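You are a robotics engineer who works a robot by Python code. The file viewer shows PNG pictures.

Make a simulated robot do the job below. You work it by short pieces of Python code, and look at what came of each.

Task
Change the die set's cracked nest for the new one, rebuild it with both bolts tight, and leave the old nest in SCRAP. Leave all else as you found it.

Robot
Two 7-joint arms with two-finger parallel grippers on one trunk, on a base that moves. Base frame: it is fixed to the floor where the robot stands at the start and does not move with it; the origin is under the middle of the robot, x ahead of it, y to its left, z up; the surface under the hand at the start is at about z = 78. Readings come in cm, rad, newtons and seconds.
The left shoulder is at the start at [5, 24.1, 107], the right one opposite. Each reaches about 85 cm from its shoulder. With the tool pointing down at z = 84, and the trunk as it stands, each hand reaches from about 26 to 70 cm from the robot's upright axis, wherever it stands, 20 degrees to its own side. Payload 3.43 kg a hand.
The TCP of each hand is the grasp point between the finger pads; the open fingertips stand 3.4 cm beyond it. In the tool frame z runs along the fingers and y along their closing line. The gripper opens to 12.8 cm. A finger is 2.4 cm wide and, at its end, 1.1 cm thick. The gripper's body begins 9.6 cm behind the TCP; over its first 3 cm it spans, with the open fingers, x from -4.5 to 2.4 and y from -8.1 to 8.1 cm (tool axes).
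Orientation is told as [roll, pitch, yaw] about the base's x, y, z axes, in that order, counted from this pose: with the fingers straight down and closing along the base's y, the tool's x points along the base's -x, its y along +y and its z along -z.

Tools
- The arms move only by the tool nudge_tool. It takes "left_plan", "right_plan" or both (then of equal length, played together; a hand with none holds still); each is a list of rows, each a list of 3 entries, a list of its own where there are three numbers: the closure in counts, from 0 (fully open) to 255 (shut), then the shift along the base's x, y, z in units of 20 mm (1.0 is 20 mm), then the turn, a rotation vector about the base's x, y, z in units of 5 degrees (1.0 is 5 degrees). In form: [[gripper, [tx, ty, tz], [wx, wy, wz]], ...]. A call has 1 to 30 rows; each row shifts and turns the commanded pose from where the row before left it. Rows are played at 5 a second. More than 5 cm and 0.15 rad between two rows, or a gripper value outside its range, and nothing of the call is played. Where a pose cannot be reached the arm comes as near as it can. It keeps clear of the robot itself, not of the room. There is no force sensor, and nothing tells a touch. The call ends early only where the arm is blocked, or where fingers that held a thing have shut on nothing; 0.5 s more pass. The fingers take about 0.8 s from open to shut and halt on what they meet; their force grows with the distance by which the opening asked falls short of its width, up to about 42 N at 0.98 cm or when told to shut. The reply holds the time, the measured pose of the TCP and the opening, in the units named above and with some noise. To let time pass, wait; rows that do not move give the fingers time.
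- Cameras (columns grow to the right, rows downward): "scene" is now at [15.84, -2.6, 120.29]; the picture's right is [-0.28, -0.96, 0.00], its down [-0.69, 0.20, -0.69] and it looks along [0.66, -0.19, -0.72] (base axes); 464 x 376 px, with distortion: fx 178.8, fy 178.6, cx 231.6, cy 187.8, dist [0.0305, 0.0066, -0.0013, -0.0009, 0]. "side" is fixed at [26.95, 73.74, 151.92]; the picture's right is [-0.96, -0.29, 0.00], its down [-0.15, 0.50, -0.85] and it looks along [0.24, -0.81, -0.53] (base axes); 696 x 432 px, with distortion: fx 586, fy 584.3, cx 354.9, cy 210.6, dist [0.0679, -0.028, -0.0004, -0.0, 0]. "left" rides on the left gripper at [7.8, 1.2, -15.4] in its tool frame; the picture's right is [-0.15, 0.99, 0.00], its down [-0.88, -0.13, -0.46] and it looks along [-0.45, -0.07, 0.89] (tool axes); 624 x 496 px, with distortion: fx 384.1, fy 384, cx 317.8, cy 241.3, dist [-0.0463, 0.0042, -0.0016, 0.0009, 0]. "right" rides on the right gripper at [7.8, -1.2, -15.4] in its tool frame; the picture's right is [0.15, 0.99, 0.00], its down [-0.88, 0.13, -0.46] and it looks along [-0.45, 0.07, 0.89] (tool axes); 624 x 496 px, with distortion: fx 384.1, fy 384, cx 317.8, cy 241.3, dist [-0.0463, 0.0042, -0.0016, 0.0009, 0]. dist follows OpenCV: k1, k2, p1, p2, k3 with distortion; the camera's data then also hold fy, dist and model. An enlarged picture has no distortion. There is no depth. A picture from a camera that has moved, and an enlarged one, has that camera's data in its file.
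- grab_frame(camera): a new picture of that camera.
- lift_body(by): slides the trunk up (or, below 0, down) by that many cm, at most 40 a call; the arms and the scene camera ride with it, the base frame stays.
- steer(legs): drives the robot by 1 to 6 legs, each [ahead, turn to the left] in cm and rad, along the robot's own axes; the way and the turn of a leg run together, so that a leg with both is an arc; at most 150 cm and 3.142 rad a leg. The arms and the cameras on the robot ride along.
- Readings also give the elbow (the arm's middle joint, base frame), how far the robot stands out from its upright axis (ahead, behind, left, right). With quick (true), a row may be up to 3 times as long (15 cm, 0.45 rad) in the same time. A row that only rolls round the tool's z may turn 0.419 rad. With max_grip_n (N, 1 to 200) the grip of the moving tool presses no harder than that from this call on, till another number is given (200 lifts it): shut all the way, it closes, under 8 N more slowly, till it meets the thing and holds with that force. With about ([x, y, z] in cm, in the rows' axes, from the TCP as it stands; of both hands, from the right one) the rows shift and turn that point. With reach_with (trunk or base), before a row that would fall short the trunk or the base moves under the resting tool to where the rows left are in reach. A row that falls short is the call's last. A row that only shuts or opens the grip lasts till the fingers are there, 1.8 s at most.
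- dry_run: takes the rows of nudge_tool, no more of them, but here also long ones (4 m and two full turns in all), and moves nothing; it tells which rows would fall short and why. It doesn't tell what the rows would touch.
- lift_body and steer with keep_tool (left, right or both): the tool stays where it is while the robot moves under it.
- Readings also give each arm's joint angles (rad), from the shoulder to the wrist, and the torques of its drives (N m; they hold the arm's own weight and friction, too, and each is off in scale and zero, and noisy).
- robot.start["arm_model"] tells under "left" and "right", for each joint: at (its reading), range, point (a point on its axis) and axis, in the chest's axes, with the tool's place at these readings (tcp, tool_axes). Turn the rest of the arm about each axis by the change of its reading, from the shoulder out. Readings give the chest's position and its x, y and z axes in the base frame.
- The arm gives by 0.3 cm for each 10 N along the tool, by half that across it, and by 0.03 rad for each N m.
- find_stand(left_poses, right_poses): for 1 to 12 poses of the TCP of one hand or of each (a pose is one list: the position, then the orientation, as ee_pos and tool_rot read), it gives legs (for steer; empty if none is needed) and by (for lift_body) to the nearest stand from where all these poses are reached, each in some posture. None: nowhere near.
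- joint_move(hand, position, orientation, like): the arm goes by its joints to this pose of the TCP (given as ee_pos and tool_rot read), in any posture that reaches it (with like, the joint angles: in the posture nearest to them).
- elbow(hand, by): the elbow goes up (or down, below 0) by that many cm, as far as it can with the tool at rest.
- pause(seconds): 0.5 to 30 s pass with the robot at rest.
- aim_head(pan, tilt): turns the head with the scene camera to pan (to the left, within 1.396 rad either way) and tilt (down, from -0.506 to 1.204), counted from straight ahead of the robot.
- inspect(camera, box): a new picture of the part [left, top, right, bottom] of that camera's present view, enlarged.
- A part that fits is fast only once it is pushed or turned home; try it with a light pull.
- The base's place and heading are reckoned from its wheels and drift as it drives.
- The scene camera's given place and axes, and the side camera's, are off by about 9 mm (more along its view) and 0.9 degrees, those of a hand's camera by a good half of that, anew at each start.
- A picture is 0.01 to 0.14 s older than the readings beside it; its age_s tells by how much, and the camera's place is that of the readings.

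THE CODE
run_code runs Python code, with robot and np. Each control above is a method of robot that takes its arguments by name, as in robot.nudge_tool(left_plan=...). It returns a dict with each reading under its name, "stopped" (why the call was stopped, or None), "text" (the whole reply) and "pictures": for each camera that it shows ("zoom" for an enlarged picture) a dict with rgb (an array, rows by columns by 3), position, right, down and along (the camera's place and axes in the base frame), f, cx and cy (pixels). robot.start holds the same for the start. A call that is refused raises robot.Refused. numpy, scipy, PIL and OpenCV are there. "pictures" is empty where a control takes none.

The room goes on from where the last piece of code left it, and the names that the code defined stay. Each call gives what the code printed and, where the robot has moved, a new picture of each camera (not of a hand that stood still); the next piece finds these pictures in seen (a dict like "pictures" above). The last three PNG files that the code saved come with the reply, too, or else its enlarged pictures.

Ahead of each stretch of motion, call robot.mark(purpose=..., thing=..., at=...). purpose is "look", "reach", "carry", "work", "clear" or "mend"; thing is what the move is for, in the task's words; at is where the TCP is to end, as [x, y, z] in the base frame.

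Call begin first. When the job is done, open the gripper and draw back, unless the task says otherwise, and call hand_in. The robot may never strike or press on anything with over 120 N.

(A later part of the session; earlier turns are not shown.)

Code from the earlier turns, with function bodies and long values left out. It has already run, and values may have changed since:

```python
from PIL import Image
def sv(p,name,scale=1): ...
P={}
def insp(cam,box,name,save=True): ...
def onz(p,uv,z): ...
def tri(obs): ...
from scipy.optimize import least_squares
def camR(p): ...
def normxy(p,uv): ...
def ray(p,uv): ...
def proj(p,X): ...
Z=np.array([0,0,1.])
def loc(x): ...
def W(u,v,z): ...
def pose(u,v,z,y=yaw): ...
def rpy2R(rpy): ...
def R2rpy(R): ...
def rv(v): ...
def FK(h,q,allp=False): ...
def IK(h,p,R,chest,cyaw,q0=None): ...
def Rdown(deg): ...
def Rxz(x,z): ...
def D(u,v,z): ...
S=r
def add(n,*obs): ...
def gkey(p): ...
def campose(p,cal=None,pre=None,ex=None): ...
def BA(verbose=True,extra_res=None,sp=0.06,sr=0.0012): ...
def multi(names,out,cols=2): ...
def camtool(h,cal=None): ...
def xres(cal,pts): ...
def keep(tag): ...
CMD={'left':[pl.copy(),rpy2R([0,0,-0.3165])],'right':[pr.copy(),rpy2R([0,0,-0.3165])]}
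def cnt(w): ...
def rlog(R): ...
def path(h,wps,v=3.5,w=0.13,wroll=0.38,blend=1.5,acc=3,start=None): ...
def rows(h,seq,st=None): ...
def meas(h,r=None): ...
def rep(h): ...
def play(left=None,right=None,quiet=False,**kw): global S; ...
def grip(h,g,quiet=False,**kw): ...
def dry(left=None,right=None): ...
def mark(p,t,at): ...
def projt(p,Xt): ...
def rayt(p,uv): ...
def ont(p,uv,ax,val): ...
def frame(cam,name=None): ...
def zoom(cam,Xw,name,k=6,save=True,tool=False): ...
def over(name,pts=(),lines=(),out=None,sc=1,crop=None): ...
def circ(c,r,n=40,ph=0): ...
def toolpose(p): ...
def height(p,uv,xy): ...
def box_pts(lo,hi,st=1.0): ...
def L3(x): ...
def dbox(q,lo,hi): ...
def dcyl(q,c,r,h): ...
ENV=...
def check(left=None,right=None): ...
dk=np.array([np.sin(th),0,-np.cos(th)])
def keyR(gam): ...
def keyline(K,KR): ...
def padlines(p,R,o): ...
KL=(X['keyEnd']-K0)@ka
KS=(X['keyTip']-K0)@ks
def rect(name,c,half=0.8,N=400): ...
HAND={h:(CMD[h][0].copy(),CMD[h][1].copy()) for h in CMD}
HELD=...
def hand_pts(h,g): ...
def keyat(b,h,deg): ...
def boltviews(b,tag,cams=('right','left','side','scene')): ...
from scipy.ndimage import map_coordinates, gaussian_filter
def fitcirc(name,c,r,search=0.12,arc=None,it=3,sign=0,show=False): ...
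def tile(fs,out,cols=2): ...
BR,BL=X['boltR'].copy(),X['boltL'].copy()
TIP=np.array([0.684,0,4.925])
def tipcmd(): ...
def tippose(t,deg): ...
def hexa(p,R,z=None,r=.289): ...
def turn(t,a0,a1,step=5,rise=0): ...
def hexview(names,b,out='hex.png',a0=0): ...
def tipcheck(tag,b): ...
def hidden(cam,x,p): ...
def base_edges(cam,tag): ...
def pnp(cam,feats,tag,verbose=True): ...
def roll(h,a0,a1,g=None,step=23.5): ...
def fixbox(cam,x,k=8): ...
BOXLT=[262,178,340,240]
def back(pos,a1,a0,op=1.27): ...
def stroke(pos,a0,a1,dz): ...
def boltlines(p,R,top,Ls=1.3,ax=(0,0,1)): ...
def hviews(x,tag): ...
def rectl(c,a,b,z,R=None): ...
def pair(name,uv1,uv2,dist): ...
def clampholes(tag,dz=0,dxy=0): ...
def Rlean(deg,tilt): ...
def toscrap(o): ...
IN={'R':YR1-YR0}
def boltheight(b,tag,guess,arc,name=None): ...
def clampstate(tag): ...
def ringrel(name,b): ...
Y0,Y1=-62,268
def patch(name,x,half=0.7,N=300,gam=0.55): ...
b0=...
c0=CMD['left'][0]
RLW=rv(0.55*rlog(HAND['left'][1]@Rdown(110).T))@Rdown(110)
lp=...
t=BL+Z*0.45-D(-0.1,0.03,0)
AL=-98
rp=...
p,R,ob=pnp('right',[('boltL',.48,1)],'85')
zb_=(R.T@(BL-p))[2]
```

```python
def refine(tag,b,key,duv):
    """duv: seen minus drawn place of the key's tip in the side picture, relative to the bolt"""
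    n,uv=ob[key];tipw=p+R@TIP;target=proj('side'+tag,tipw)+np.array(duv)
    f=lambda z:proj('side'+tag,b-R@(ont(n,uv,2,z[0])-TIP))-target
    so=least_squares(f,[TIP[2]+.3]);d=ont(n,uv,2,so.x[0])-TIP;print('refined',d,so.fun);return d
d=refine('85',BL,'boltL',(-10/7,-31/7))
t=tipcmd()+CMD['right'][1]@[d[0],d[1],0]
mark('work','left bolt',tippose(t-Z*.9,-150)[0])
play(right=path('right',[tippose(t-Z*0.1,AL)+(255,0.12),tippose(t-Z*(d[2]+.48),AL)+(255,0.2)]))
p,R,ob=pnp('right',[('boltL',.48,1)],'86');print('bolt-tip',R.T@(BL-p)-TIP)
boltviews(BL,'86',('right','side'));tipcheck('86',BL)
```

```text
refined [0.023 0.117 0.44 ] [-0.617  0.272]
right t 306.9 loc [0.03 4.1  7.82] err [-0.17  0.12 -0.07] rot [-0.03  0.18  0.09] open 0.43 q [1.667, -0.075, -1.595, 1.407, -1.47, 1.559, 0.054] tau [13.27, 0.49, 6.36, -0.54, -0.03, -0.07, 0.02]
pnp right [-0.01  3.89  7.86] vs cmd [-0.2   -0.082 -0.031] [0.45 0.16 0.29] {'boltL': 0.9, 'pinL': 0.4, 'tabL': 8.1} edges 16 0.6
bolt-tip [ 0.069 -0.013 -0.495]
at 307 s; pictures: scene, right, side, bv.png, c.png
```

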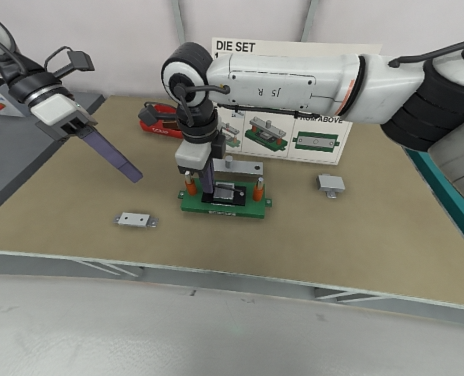

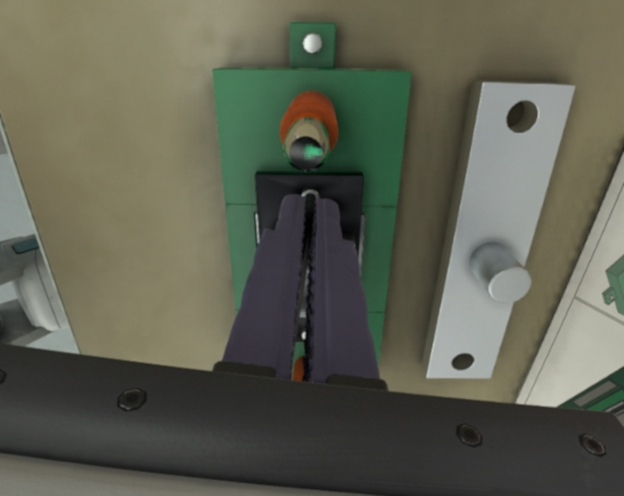

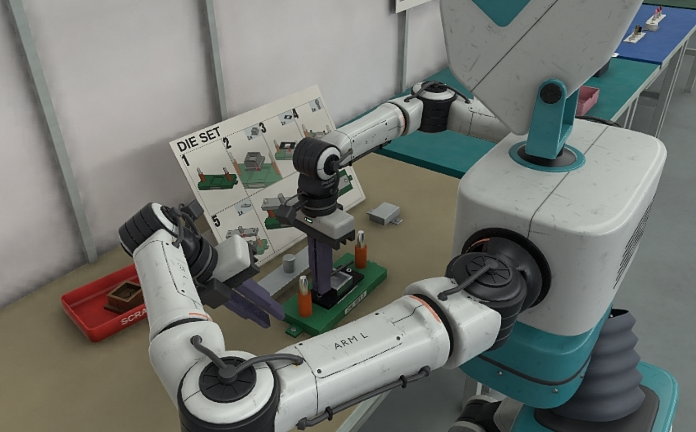

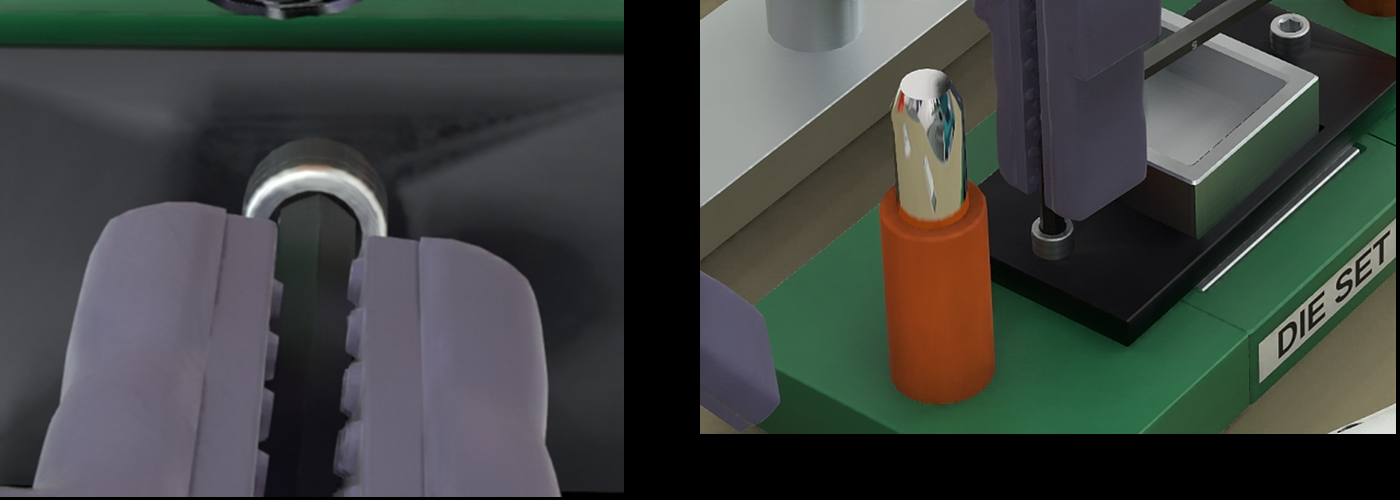

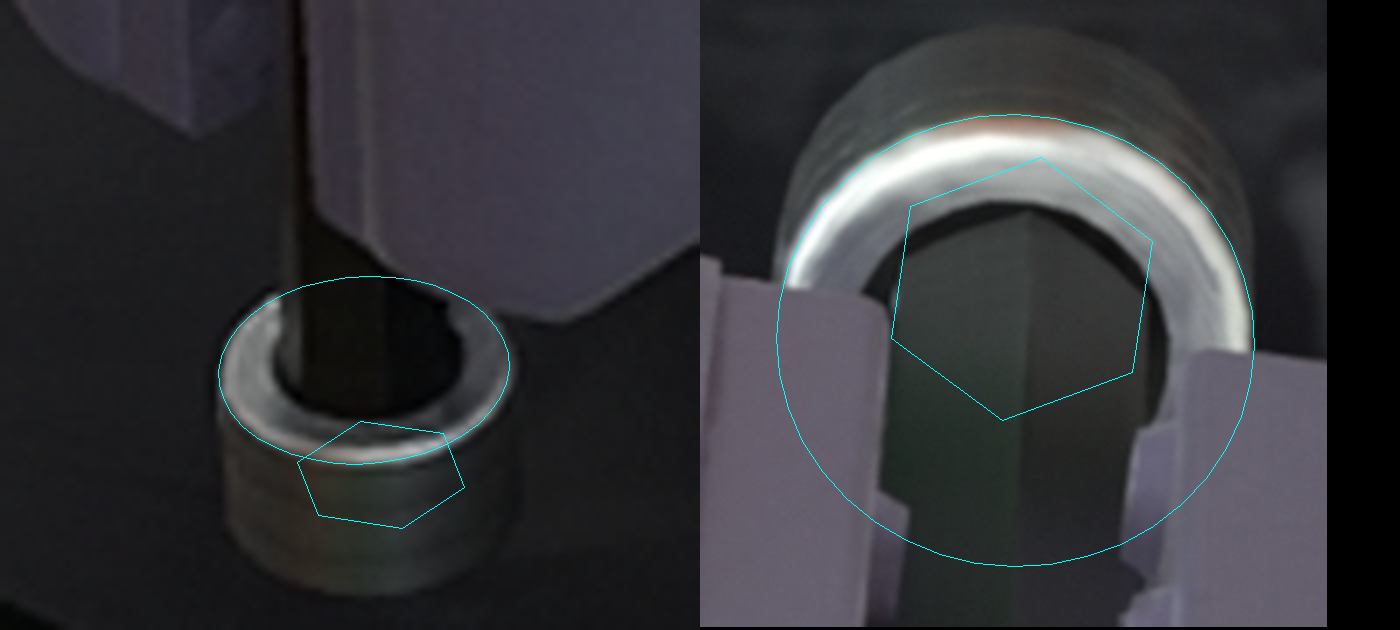

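```python
def keyangle(b,deg,cam='scene'):
    a=-Rdown(deg)[:,0];zoom(cam,b+a*5.5+Z*3.0,'ka',6,False);im=gaussian_filter(P['ka']['rgb'].astype(float),(.7,.7,0));best=(-1e9,0)
    rr=np.linspace(4.5,8.8,40)[:,None]
    for g in np.arange(deg-4,deg+25,0.1):
        a=-Rdown(g)[:,0];q=proj('ka',b+Z*3.03+a*rr);tv=q[-1]-q[0];tv/=np.linalg.norm(tv);nv=np.array([-tv[1],tv[0]]);w=0.275*P['ka']['f']/((b+a*6+Z*3-campose(P['ka'])[0])@P['ka']['along'])
        sm=lambda Q:np.stack([map_coordinates(im[...,k],Q.T[::-1],order=1) for k in range(3)],-1)
        s=sum(np.sqrt(np.linalg.norm(sm(q+sg*nv*(w+1.5))-sm(q+sg*nv*(w-1.5)),axis=1)).sum() for sg in(1,-1))
        if s>best[0]: best=(s,g)
    return round(best[1],1)
t=tipcmd();ang=AL;print('key',keyangle(BL,ang))
for st in(8,8,8,8):
    play(right=turn(t,ang,ang-st,4));ang-=st;print(ang,'key',keyangle(BL,ang))
    if S['right_joint torques'][6]>0.2 or S['right_opening']>0.5: break
boltviews(BL,'87',('right','side'))
```

```text
key -98.3
right t 307.6 loc [-0.02  3.91  7.9 ] err [-0.12 -0.08  0.01] rot [0.09 0.09 0.36] open 0.43 q [1.669, -0.072, -1.597, 1.414, -1.466, 1.552, 0.192] tau [12.47, 1.69, 5.76, -0.37, -0.11, 0.26, 0.14]
-106 key -105.7
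right t 308.4 loc [-0.13  4.06  7.89] err [-0.14  0.03 -0.  ] rot [-0.08  0.1   0.45] open 0.43 q [1.672, -0.073, -1.6, 1.415, -1.463, 1.55, 0.33] tau [12.85, 1.39, 5.59, -0.38, 0.03, 0.41, 0.24]
-114 key -112.6
at 308 s; pictures: scene, right, side, bv.png
```

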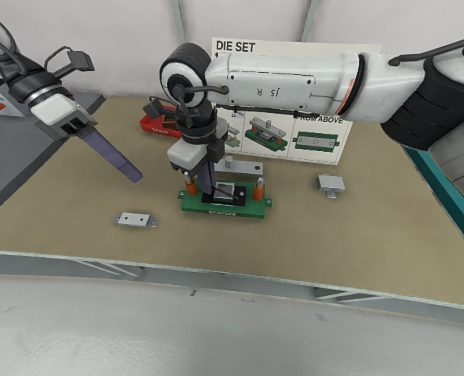

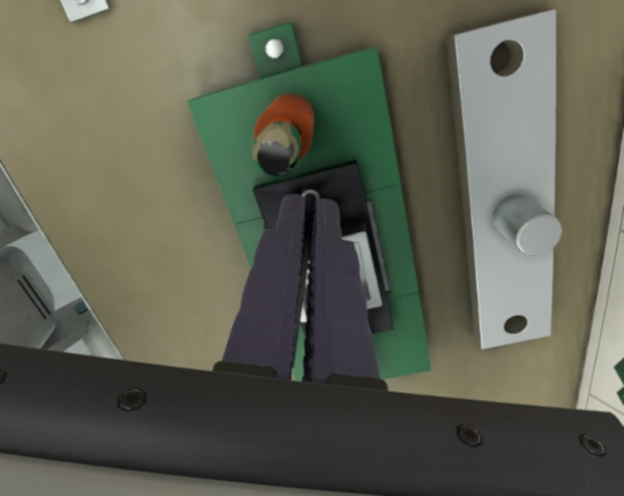

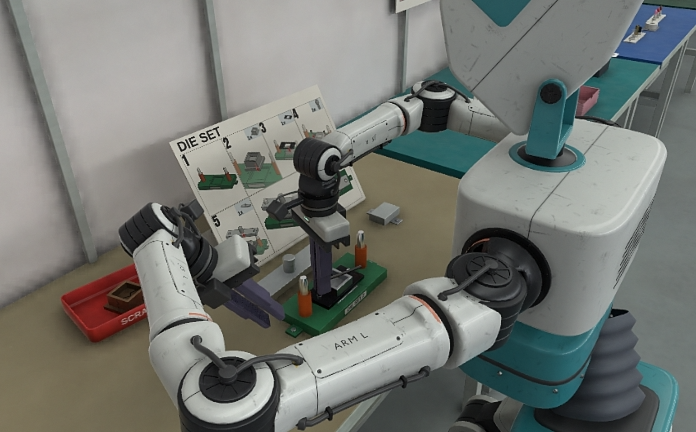

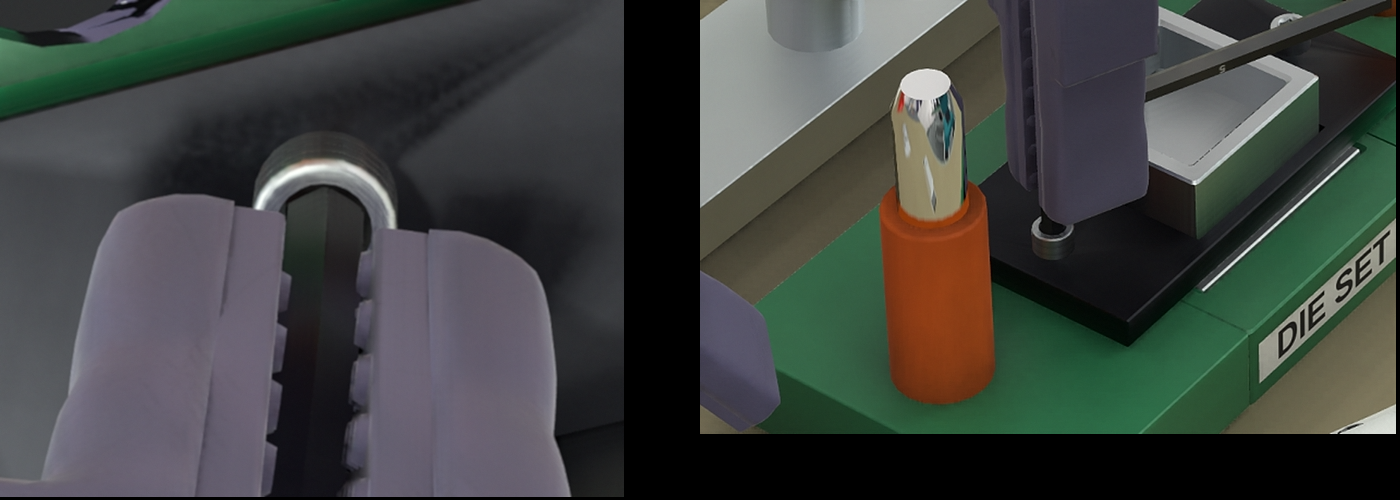

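```python
def gam(name,crop,sc=5,g=0.5):
    im=Image.fromarray((255*(P[name]['rgb']/255.)**g).astype(np.uint8)).crop(crop);return im.resize((im.width*sc,im.height*sc),Image.BICUBIC)
def rgam(name,b,g=0.55,N=450):
    c=fitcirc(name,b,.48,sign=1)[0];return (255*(rect(name,c,0.62,N)/255.)**g).astype(np.uint8)
Image.fromarray(np.vstack([np.hstack([rgam(n,BL) for n in('right85','right86','right87')]),np.hstack([rgam(n,BL) for n in('side85','side86','side87')])])).save('a.png')
```

```text
at 308 s; pictures: a.png
```

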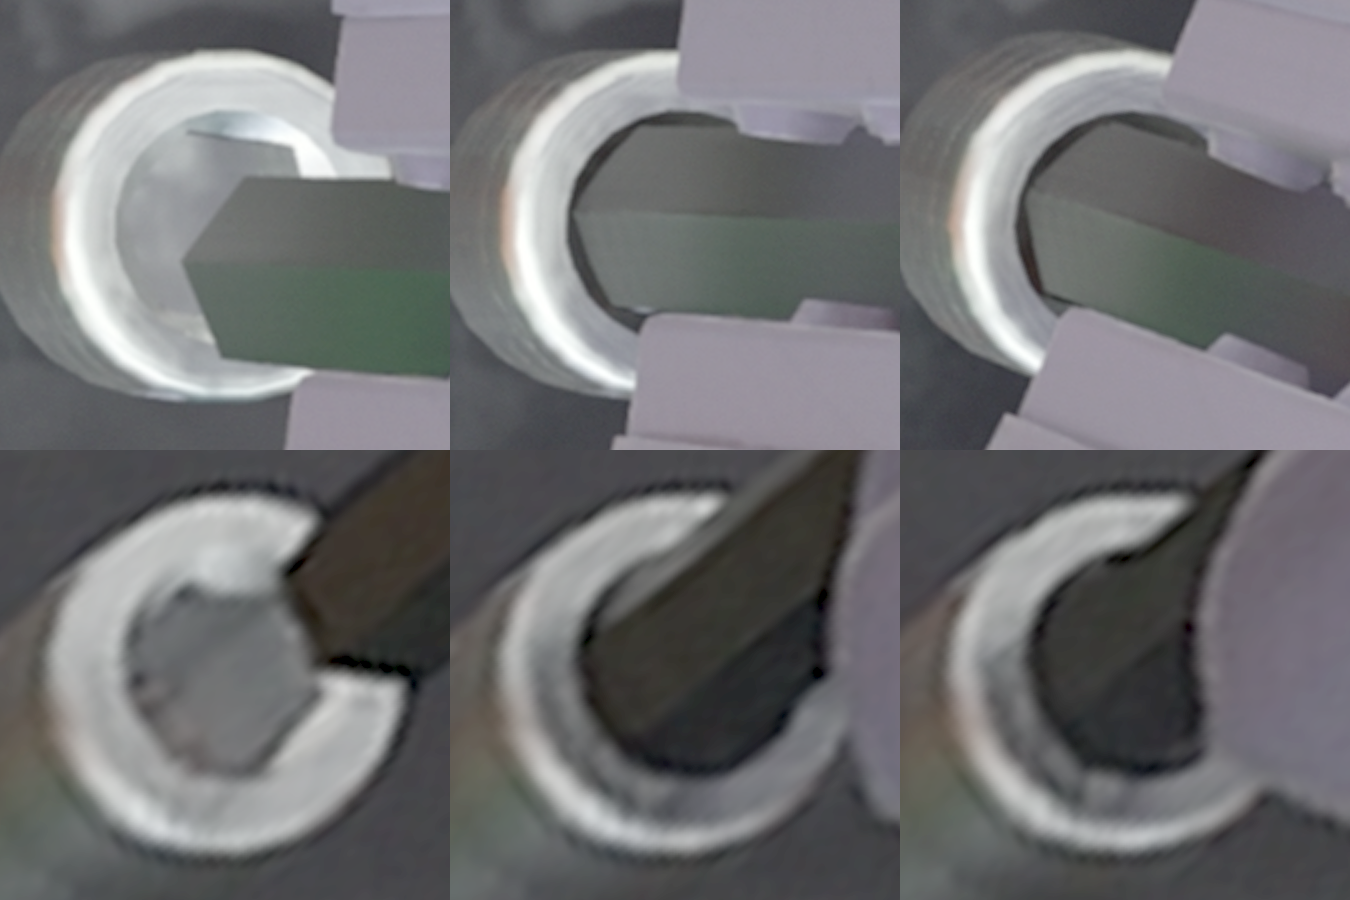

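```python
for i,st in enumerate((6,6,5)):
    play(right=turn(t,ang,ang-st,3));ang-=st;print(ang,'key',keyangle(BL,ang))
    zoom('right',BL,f'r88{i}',8,False)
    if S['right_joint torques'][6]>0.5 or S['right_opening']>0.52: break
Image.fromarray(np.hstack([rgam(f'r88{j}',BL) for j in range(i+1)])).save('a.png')
```

```text
right t 309.2 loc [-0.2   4.09  7.89] err [-0.14  0.03 -0.  ] rot [0.09 0.15 0.72] open 0.44 q [1.674, -0.073, -1.602, 1.415, -1.459, 1.548, 0.435] tau [12.55, 1.27, 5.33, -0.8, 0.1, 0.52, 0.37]
-120 key -117.8
right t 309.8 loc [-0.35  4.16  7.87] err [-0.24  0.06 -0.02] rot [-0.13  0.31  0.76] open 0.43 q [1.676, -0.077, -1.604, 1.412, -1.456, 1.546, 0.534] tau [12.64, 0.64, 5.87, -1.03, 0.03, -0.03, 0.32]
-126 key -122.6
right t 310.4 loc [-0.41  4.19  7.87] err [-0.25  0.05 -0.02] rot [0.03 0.12 1.06] open 0.44 q [1.679, -0.079, -1.607, 1.414, -1.454, 1.545, 0.623] tau [12.68, 0.34, 5.77, -0.37, -0.01, -0.15, 0.39]
-131 key -127.5
at 310 s; pictures: scene, right, side, a.png
```

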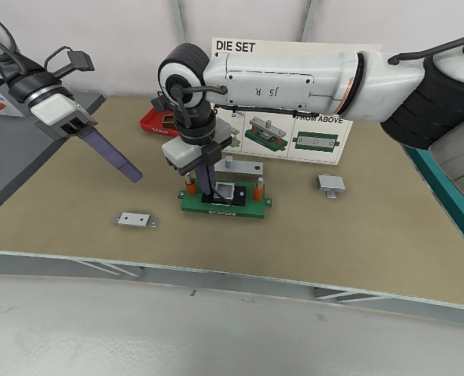

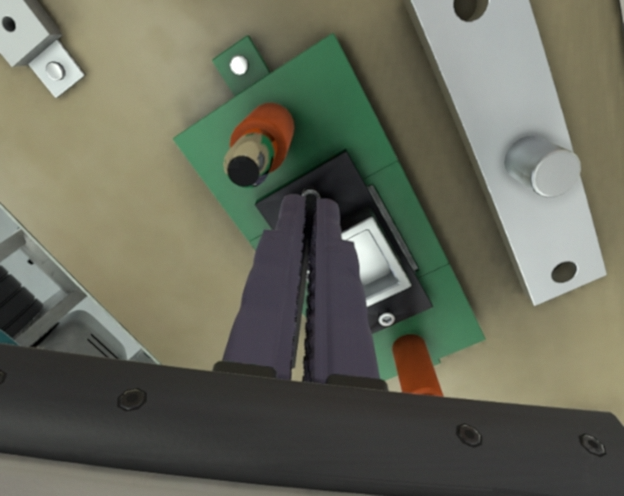

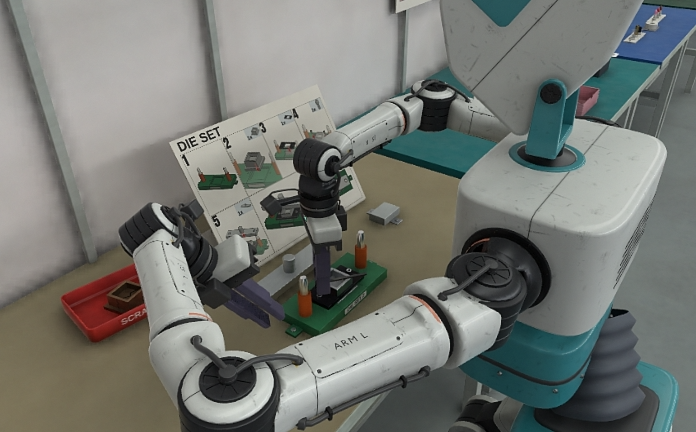

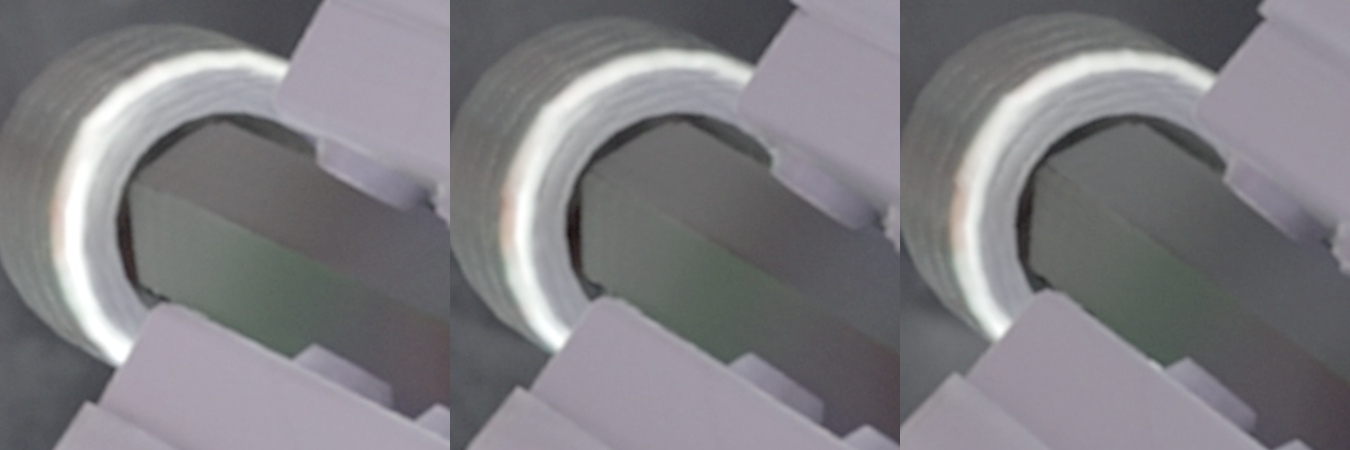

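```python
for i,st in enumerate((7,7,7)):
    play(right=turn(t,ang,ang-st,3.5));ang-=st;ka_=keyangle(BL,ang);print(ang,'key',ka_)
    zoom('right',BL,f'r89{i}',8,False)
    if S['right_joint torques'][6]>0.7 or S['right_opening']>0.56 or ka_-ang>9: break
Image.fromarray(np.hstack([rgam(f'r89{j}',BL) for j in range(i+1)])).save('a.png');boltviews(BL,'89',('right','side'))
```

```text
right t 311.0 loc [-0.44  4.38  7.84] err [-0.22  0.19 -0.05] rot [-0.07  0.17  1.13] open 0.44 q [1.682, -0.08, -1.611, 1.415, -1.452, 1.541, 0.747] tau [12.35, 1.22, 6.26, -0.38, 0.08, -0.19, 0.46]
-138 key -134.6
right t 311.9 loc [-0.5   4.38  7.96] err [-0.23  0.12  0.07] rot [0.01 0.08 0.86] open 0.45 q [1.686, -0.08, -1.614, 1.417, -1.447, 1.536, 0.873] tau [11.97, 0.73, 6.03, -0.74, 0.04, -0.23, 0.56]
-145 key -141.7
right t 312.7 loc [-0.53  4.31  7.9 ] err [-0.21 -0.02  0.01] rot [0.1  0.18 1.27] open 0.45 q [1.688, -0.082, -1.616, 1.415, -1.443, 1.532, 0.988] tau [12.46, 0.04, 6.26, -0.67, 0.03, -0.58, 0.64]
-152 key -147.7
at 313 s; pictures: scene, right, side, a.png, bv.png
```

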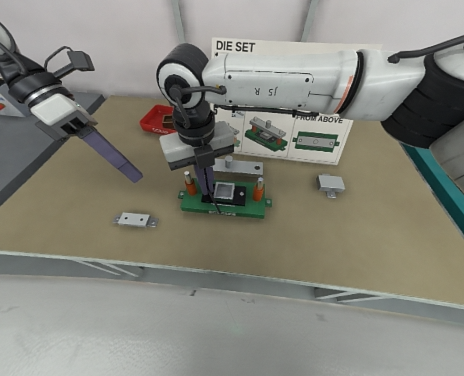

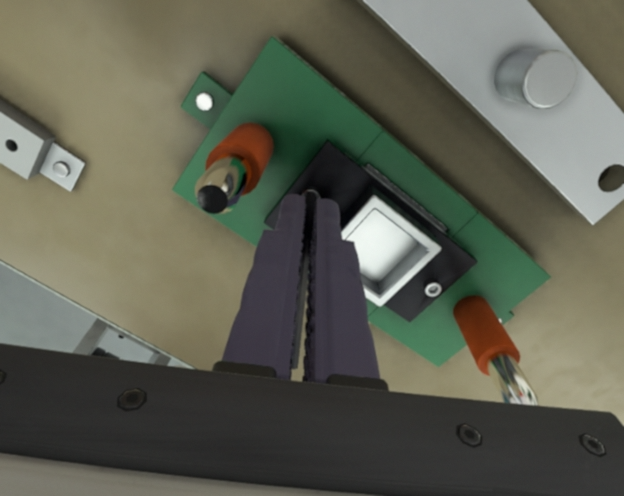

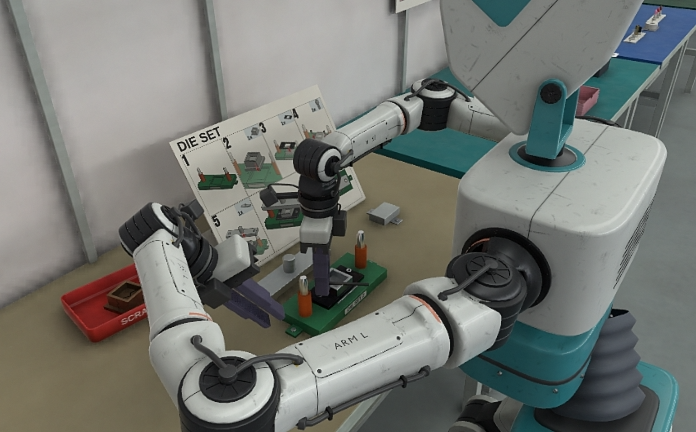

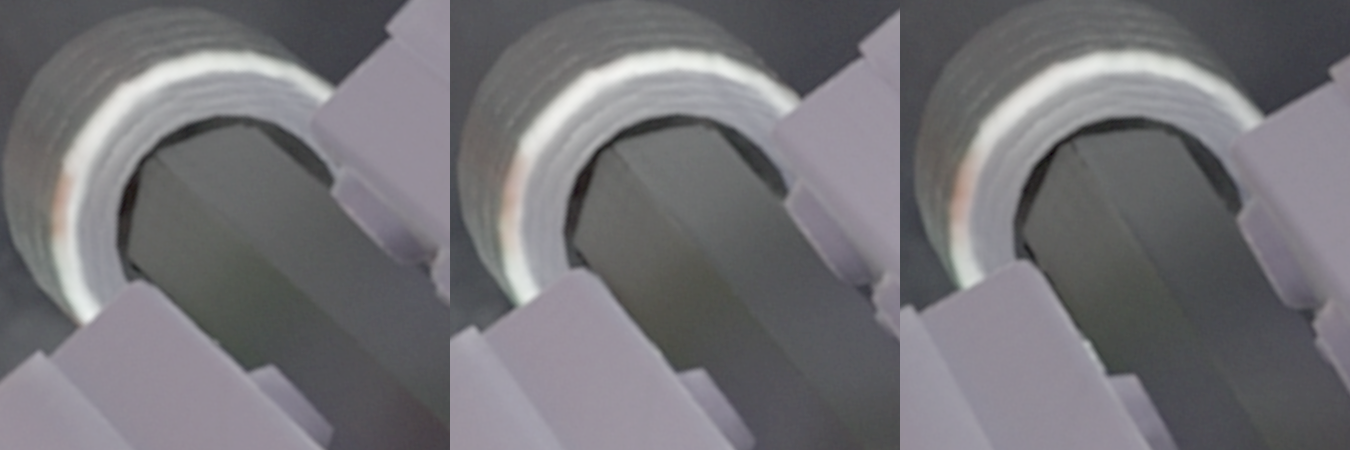

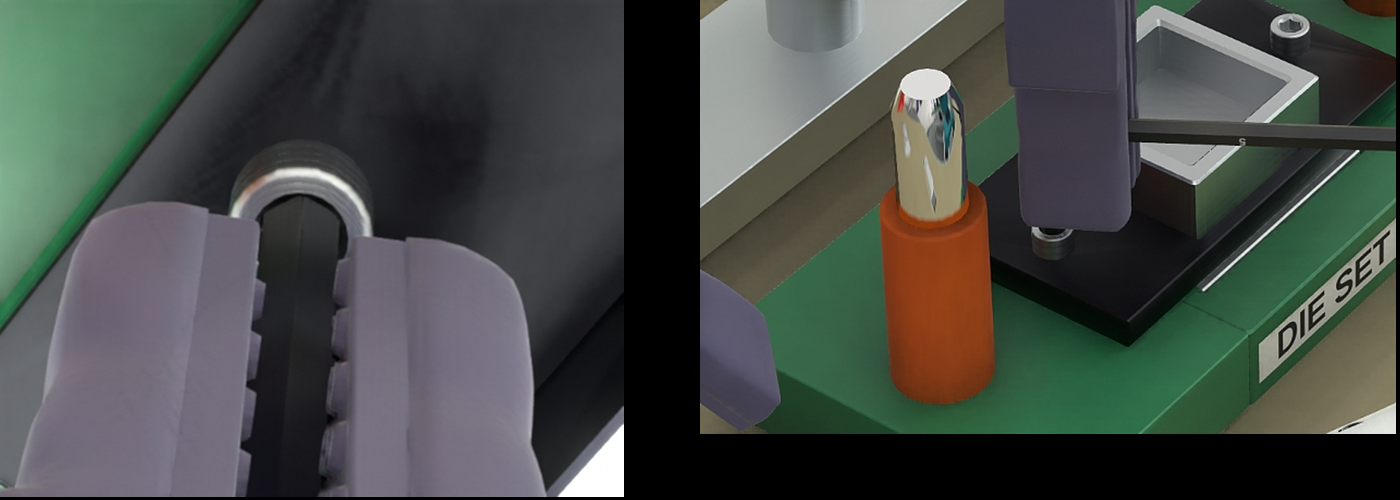

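```python
def ringh(n,b,arc=None):
    c,r,uv,qq=fitcirc(n,b,.48,sign=1,search=0.04,arc=arc);a,b2=proj(n,[b,b+Z*.1]);return round(float((uv[1]-a[1])/(b2[1]-a[1])*360),0),round(float(uv[0]-a[0]),2),round(r,3),round(qq,2)
for n in('D9b','side20','side22','side85','side86','side87'): print('L',n,ringh(n,BL))
for n in('D9b','side13','side19','side20','side21','side22','side85','side86','side89'): print('R',n,ringh(n,BR))
Image.fromarray(np.vstack([np.hstack([rect(n,BR,0.9,400) for n in('side13','side19','side89')]),np.hstack([rect(n,BL,0.9,400) for n in('side21','side22','side89')])])).save('a.png')
```

```text
L D9b (109.0, 0.25, np.float64(0.485), 0.74)
L side20 (39.0, 0.38, np.float64(0.483), 0.76)
L side22 (187.0, 0.45, np.float64(0.485), 0.72)
L side85 (11.0, 0.5, np.float64(0.484), 0.72)
L side86 (9.0, 0.38, np.float64(0.485), 0.75)
L side87 (2.0, 0.55, np.float64(0.483), 0.86)
R D9b (63.0, -0.02, np.float64(0.48), 0.53)
R side13 (24.0, 0.39, np.float64(0.479), 0.68)
R side19 (127.0, 0.33, np.float64(0.487), 0.61)
R side20 (126.0, 0.24, np.float64(0.485), 0.61)
R side21 (124.0, 0.23, np.float64(0.486), 0.58)
R side22 (126.0, 0.24, np.float64(0.486), 0.6)
R side85 (35.0, 0.19, np.float64(0.486), 0.6)
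R side86 (37.0, 0.2, np.float64(0.486), 0.58)
R side89 (35.0, 0.18, np.float64(0.485), 0.67)
at 313 s; pictures: a.png
```

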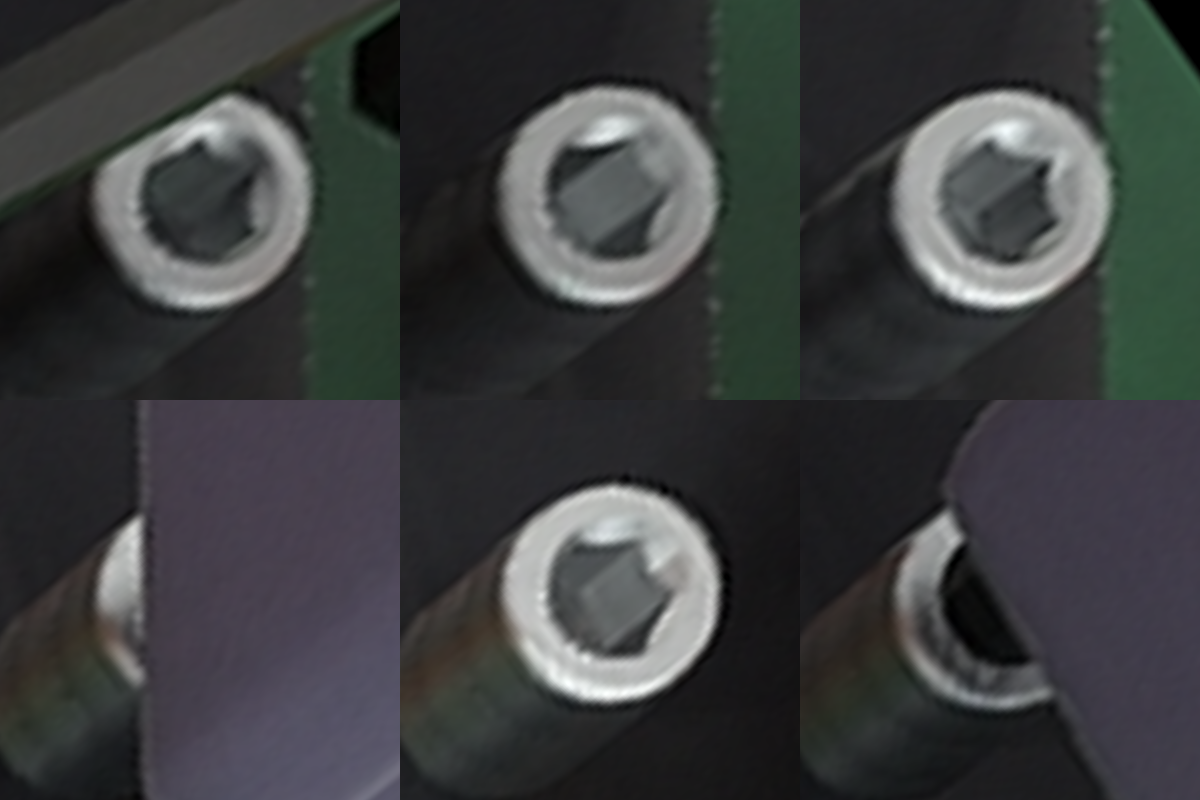

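```python
for i,st in enumerate((8,8,8,8,8)):
    play(right=turn(t,ang,ang-st,4));ang-=st;ka_=keyangle(BL,ang);print(ang,'key',ka_)
    zoom('right',BL,f'r90{i}',8,False)
    if S['right_joint torques'][6]>1.05 or S['right_opening']>0.58 or ka_-ang>9: break
Image.fromarray(np.hstack([rgam(f'r90{j}',BL) for j in range(max(0,i-2),i+1)])).save('a.png');boltviews(BL,'90',('right','side'))
```

```text
right t 313.3 loc [-0.39  4.55  7.86] err [-0.03  0.13 -0.03] rot [0.27 0.41 1.42] open 0.46 q [1.691, -0.082, -1.62, 1.415, -1.438, 1.527, 1.124] tau [11.6, 0.79, 6.19, -1.07, 0.12, -0.05, 0.69]
-160 key -154.6
right t 314.0 loc [-0.48  4.45  7.84] err [-0.1  -0.06 -0.05] rot [0.28 0.3  1.84] open 0.48 q [1.695, -0.087, -1.625, 1.41, -1.433, 1.524, 1.255] tau [11.88, 1.4, 6.33, -1.46, -0.26, -0.44, 0.76]
-168 key -161.1
right t 314.8 loc [-0.48  4.64  7.94] err [-0.09  0.04  0.05] rot [0.26 0.31 1.88] open 0.53 q [1.698, -0.087, -1.628, 1.412, -1.429, 1.518, 1.396] tau [12.71, 0.7, 5.78, -1.56, -0.28, -0.16, 0.89]
-176 key -169.0
right t 315.5 loc [-0.47  4.57  7.95] err [-0.08 -0.13  0.06] rot [0.01 0.23 1.97] open 0.6 q [1.703, -0.094, -1.634, 1.405, -1.424, 1.517, 1.531] tau [12.35, 0.64, 6.51, -1.8, -0.27, -0.72, 0.94]
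-184 key -174.5
at 315 s; pictures: scene, right, side, a.png, bv.png
```

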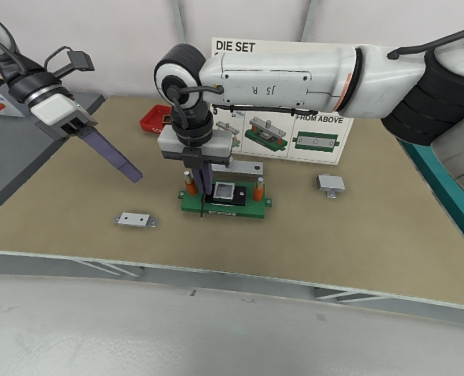

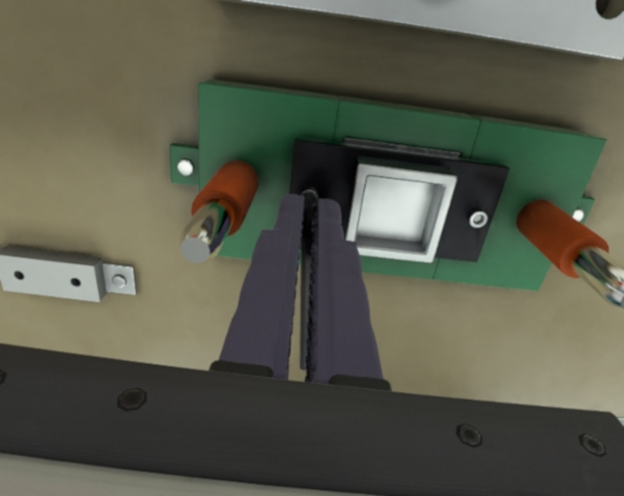

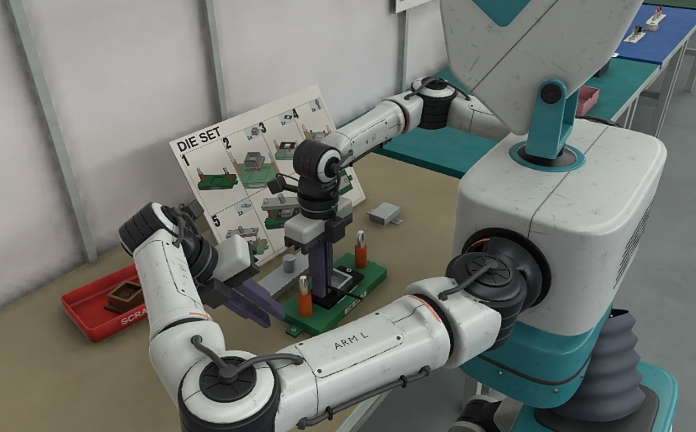

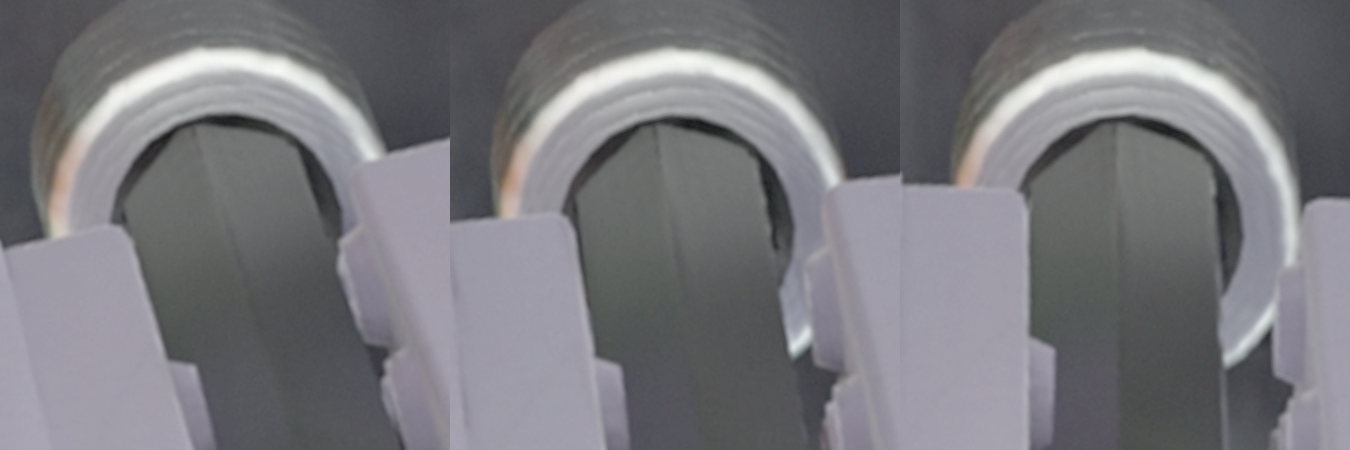

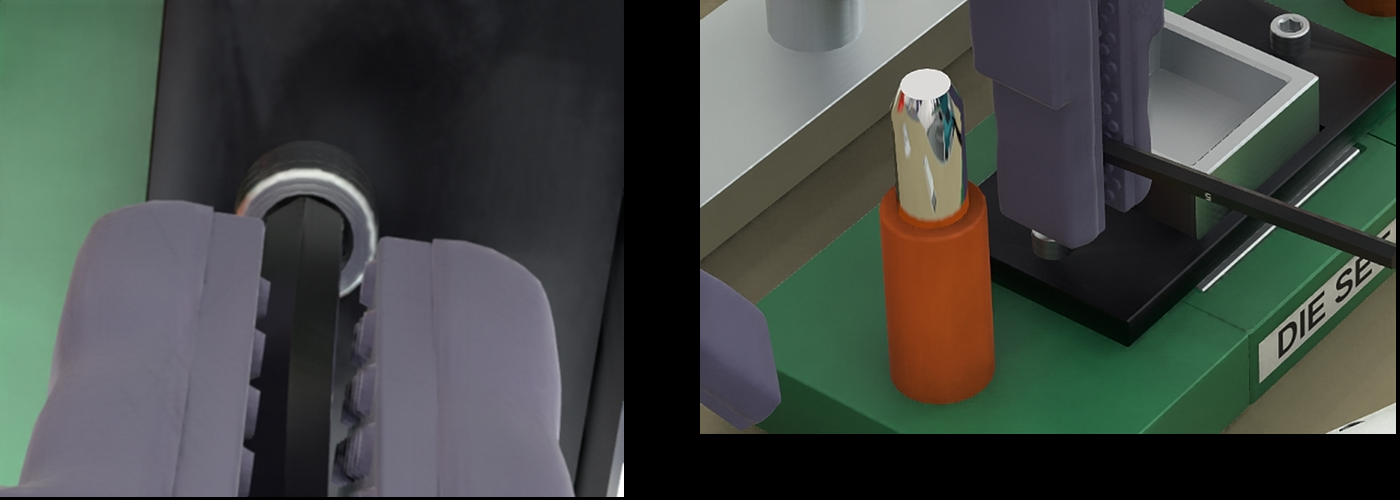

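```python
last=-174.5
for i,st in enumerate((7,7,7,7,7)):
    play(right=turn(t,ang,ang-st,3.5));ang-=st;ka_=keyangle(BL,ang+6);print(ang,'key',ka_)
    zoom('right',BL,f'r91{i}',8,False)
    if S['right_joint torques'][6]>1.2 or S['right_opening']>0.95 or ka_<-191 or last-ka_<1.5: break
    last=ka_
Image.fromarray(np.hstack([rgam(f'r91{j}',BL) for j in range(max(0,i-2),i+1)])).save('a.png');boltviews(BL,'91',('right','side'))
```

```text
right t 316.3 loc [-0.44  4.55  7.95] err [-0.06 -0.23  0.06] rot [0.3  0.06 1.81] open 0.81 q [1.707, -0.091, -1.639, 1.41, -1.422, 1.51, 1.658] tau [12.59, -0.03, 6.8, -1.39, 0.01, -0.74, 0.95]
-191 key -175.6
at 316 s; pictures: scene, right, side, a.png, bv.png
```

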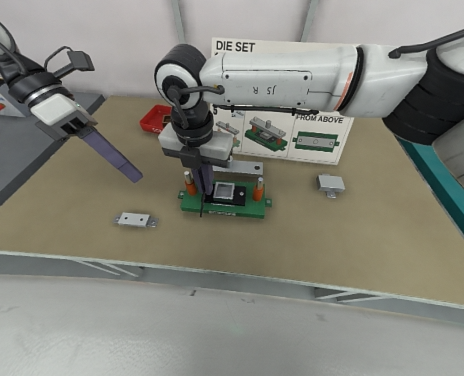

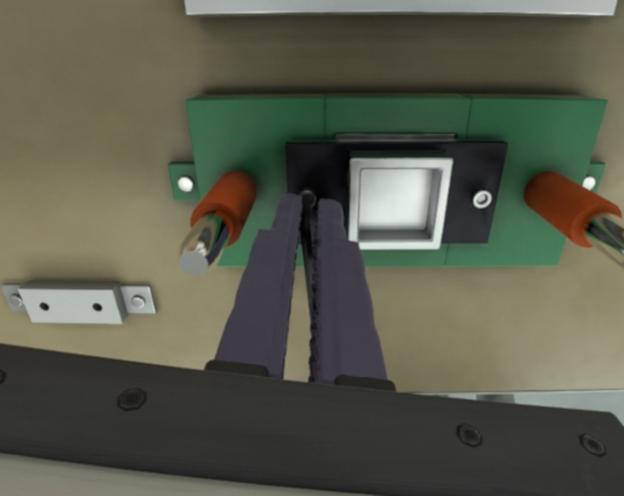

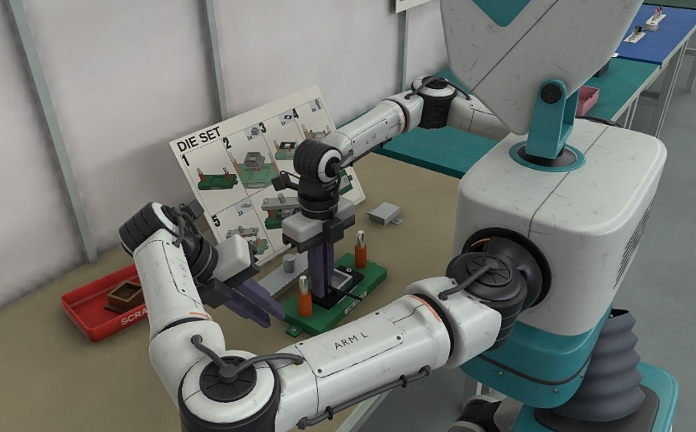

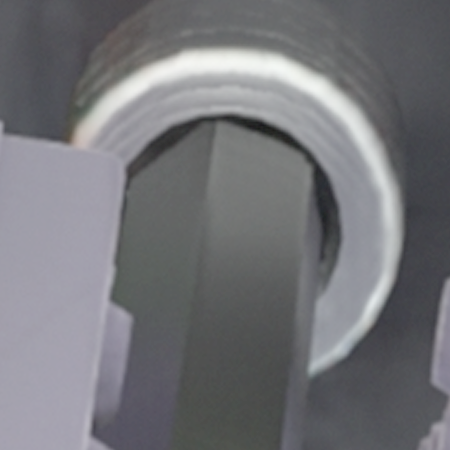

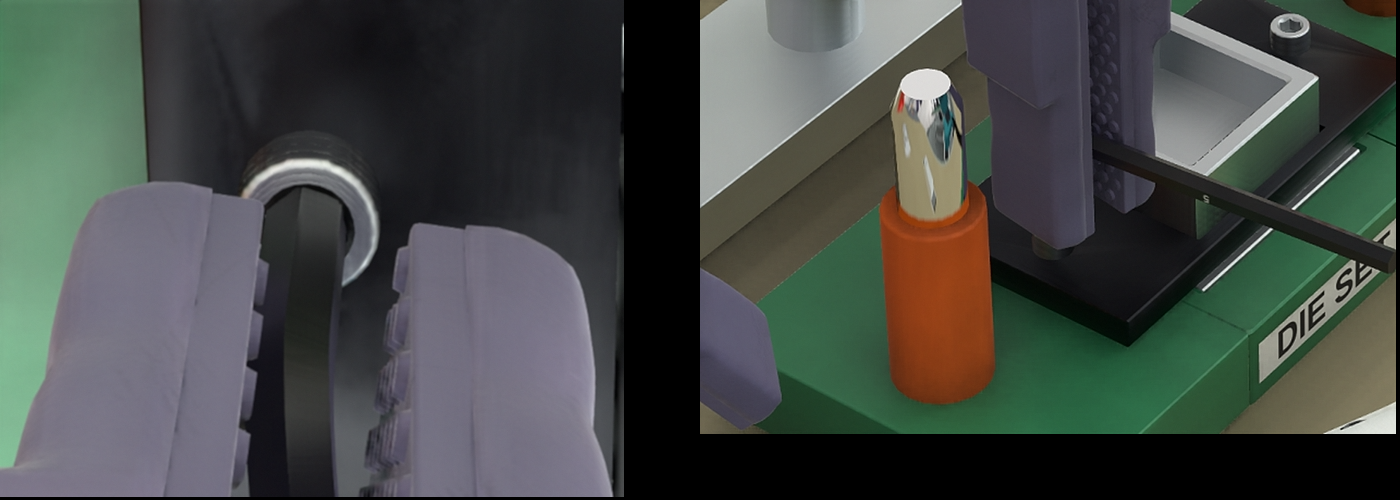

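```python
def gripL(psi,r=KL-1.35,e=0.8):
    ps=np.radians(psi);tk=np.cos(ps)*dk-np.sin(ps)*np.array([0,1,0]);xk=-(np.cos(ps)*np.array([0,1,0])+np.sin(ps)*dk)
    return np.array([0,r,0])-tk*(3.4-e),Rxz(xk,tk)
def leftat(b,gam_,G): KR=keyR(gam_);K=b+Z*(KS-0.33);return K+KR@G[0],KR@G[1]
ch=np.array(S['chest position'])
ENV['chest']=lambda q:dbox(q,[-55,-24,-10],[-25.5,12,40])
for psi in(10,14,20):
    G=gripL(psi)
    for g in(-175,-200):
        lp_,lR=leftat(BL,g,G);print(psi,g,IK('left',lp_,lR,ch,-.3165,S['left_joint angles']))
        check([(lp_,lR,cnt(1.6))],[tippose(t,g-6)+(255,)]) if False else None
        kh=HELD.pop('right');check([(lp_,lR,cnt(1.6))],[tippose(t,g-6)+(255,)]);HELD['right']=kh
    lp_,lR=leftat(BL,-175,G)
    sq=path('left',[(lp_-lR[:,2]*6,lR,None),(lp_,lR,None)])+[leftat(BL,g,G)+(255,) for g in(-182,-190,-200)];dry(sq)
```

```text
10 -175 (array([ 1.44,  1.51, -1.86,  2.45, -1.14,  0.38,  0.59]), 0.0)
clear 1 {'lf-base': (2.87, 0), 'rf-base': (2.44, 0), 'rf-pins': (1.46, 0), 'rf-nest': (1.07, 0), 'hands': (3.36, 0)}
10 -200 (array([ 1.44,  1.34, -1.74,  2.06, -0.63,  0.94, -0.04]), 0.0)
clear 1 {'lf-base': (2.64, 0), 'rf-base': (2.44, 0), 'rf-pins': (0.95, 0), 'rf-nest': (0.96, 0), 'hands': (3.34, 0)}
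14 rows: every row is in reach
14 -175 (array([ 1.43,  1.53, -1.89,  2.51, -1.38,  0.3 ,  0.79]), 0.0)
clear 1 {'lf-base': (2.9, 0), 'rf-base': (2.44, 0), 'rf-pins': (1.46, 0), 'rf-nest': (1.07, 0), 'hands': (4.2, 0)}
14 -200 (array([ 1.44,  1.4 , -1.77,  2.11, -0.64,  0.86, -0.06]), 0.0)
clear 1 {'lf-base': (2.67, 0), 'rf-base': (2.44, 0), 'rf-pins': (0.95, 0), 'rf-nest': (0.96, 0), 'hands': (4.17, 0)}
15 rows: every row is in reach
20 -175 (array([ 0.45,  1.54, -0.97,  2.51, -1.53,  0.22,  0.87]), 1.36)
clear 1 {'lf-base': (2.95, 0), 'rf-base': (2.44, 0), 'rf-pins': (1.46, 0), 'rf-nest': (1.07, 0), 'hands': (4.57, 0)}
20 -200 (array([ 1.45,  1.47, -1.81,  2.2 , -0.65,  0.73, -0.08]), 0.0)
clear 1 {'lf-base': (2.71, 0), 'rf-base': (2.44, 0), 'rf-pins': (0.95, 0), 'rf-nest': (0.96, 0), 'hands': (4.56, 0)}
15 rows: left hand would fall short: row 9, 10, 11, 12 (row 9: joint 4 at its end (1 is at the shoulder); short by 0.9 cm and 0.07 rad; another posture of the arm reaches the last pose; with reach_with the robot looks for a place from which the rows are in reach)
at 316 s; pictures: scene, side
```

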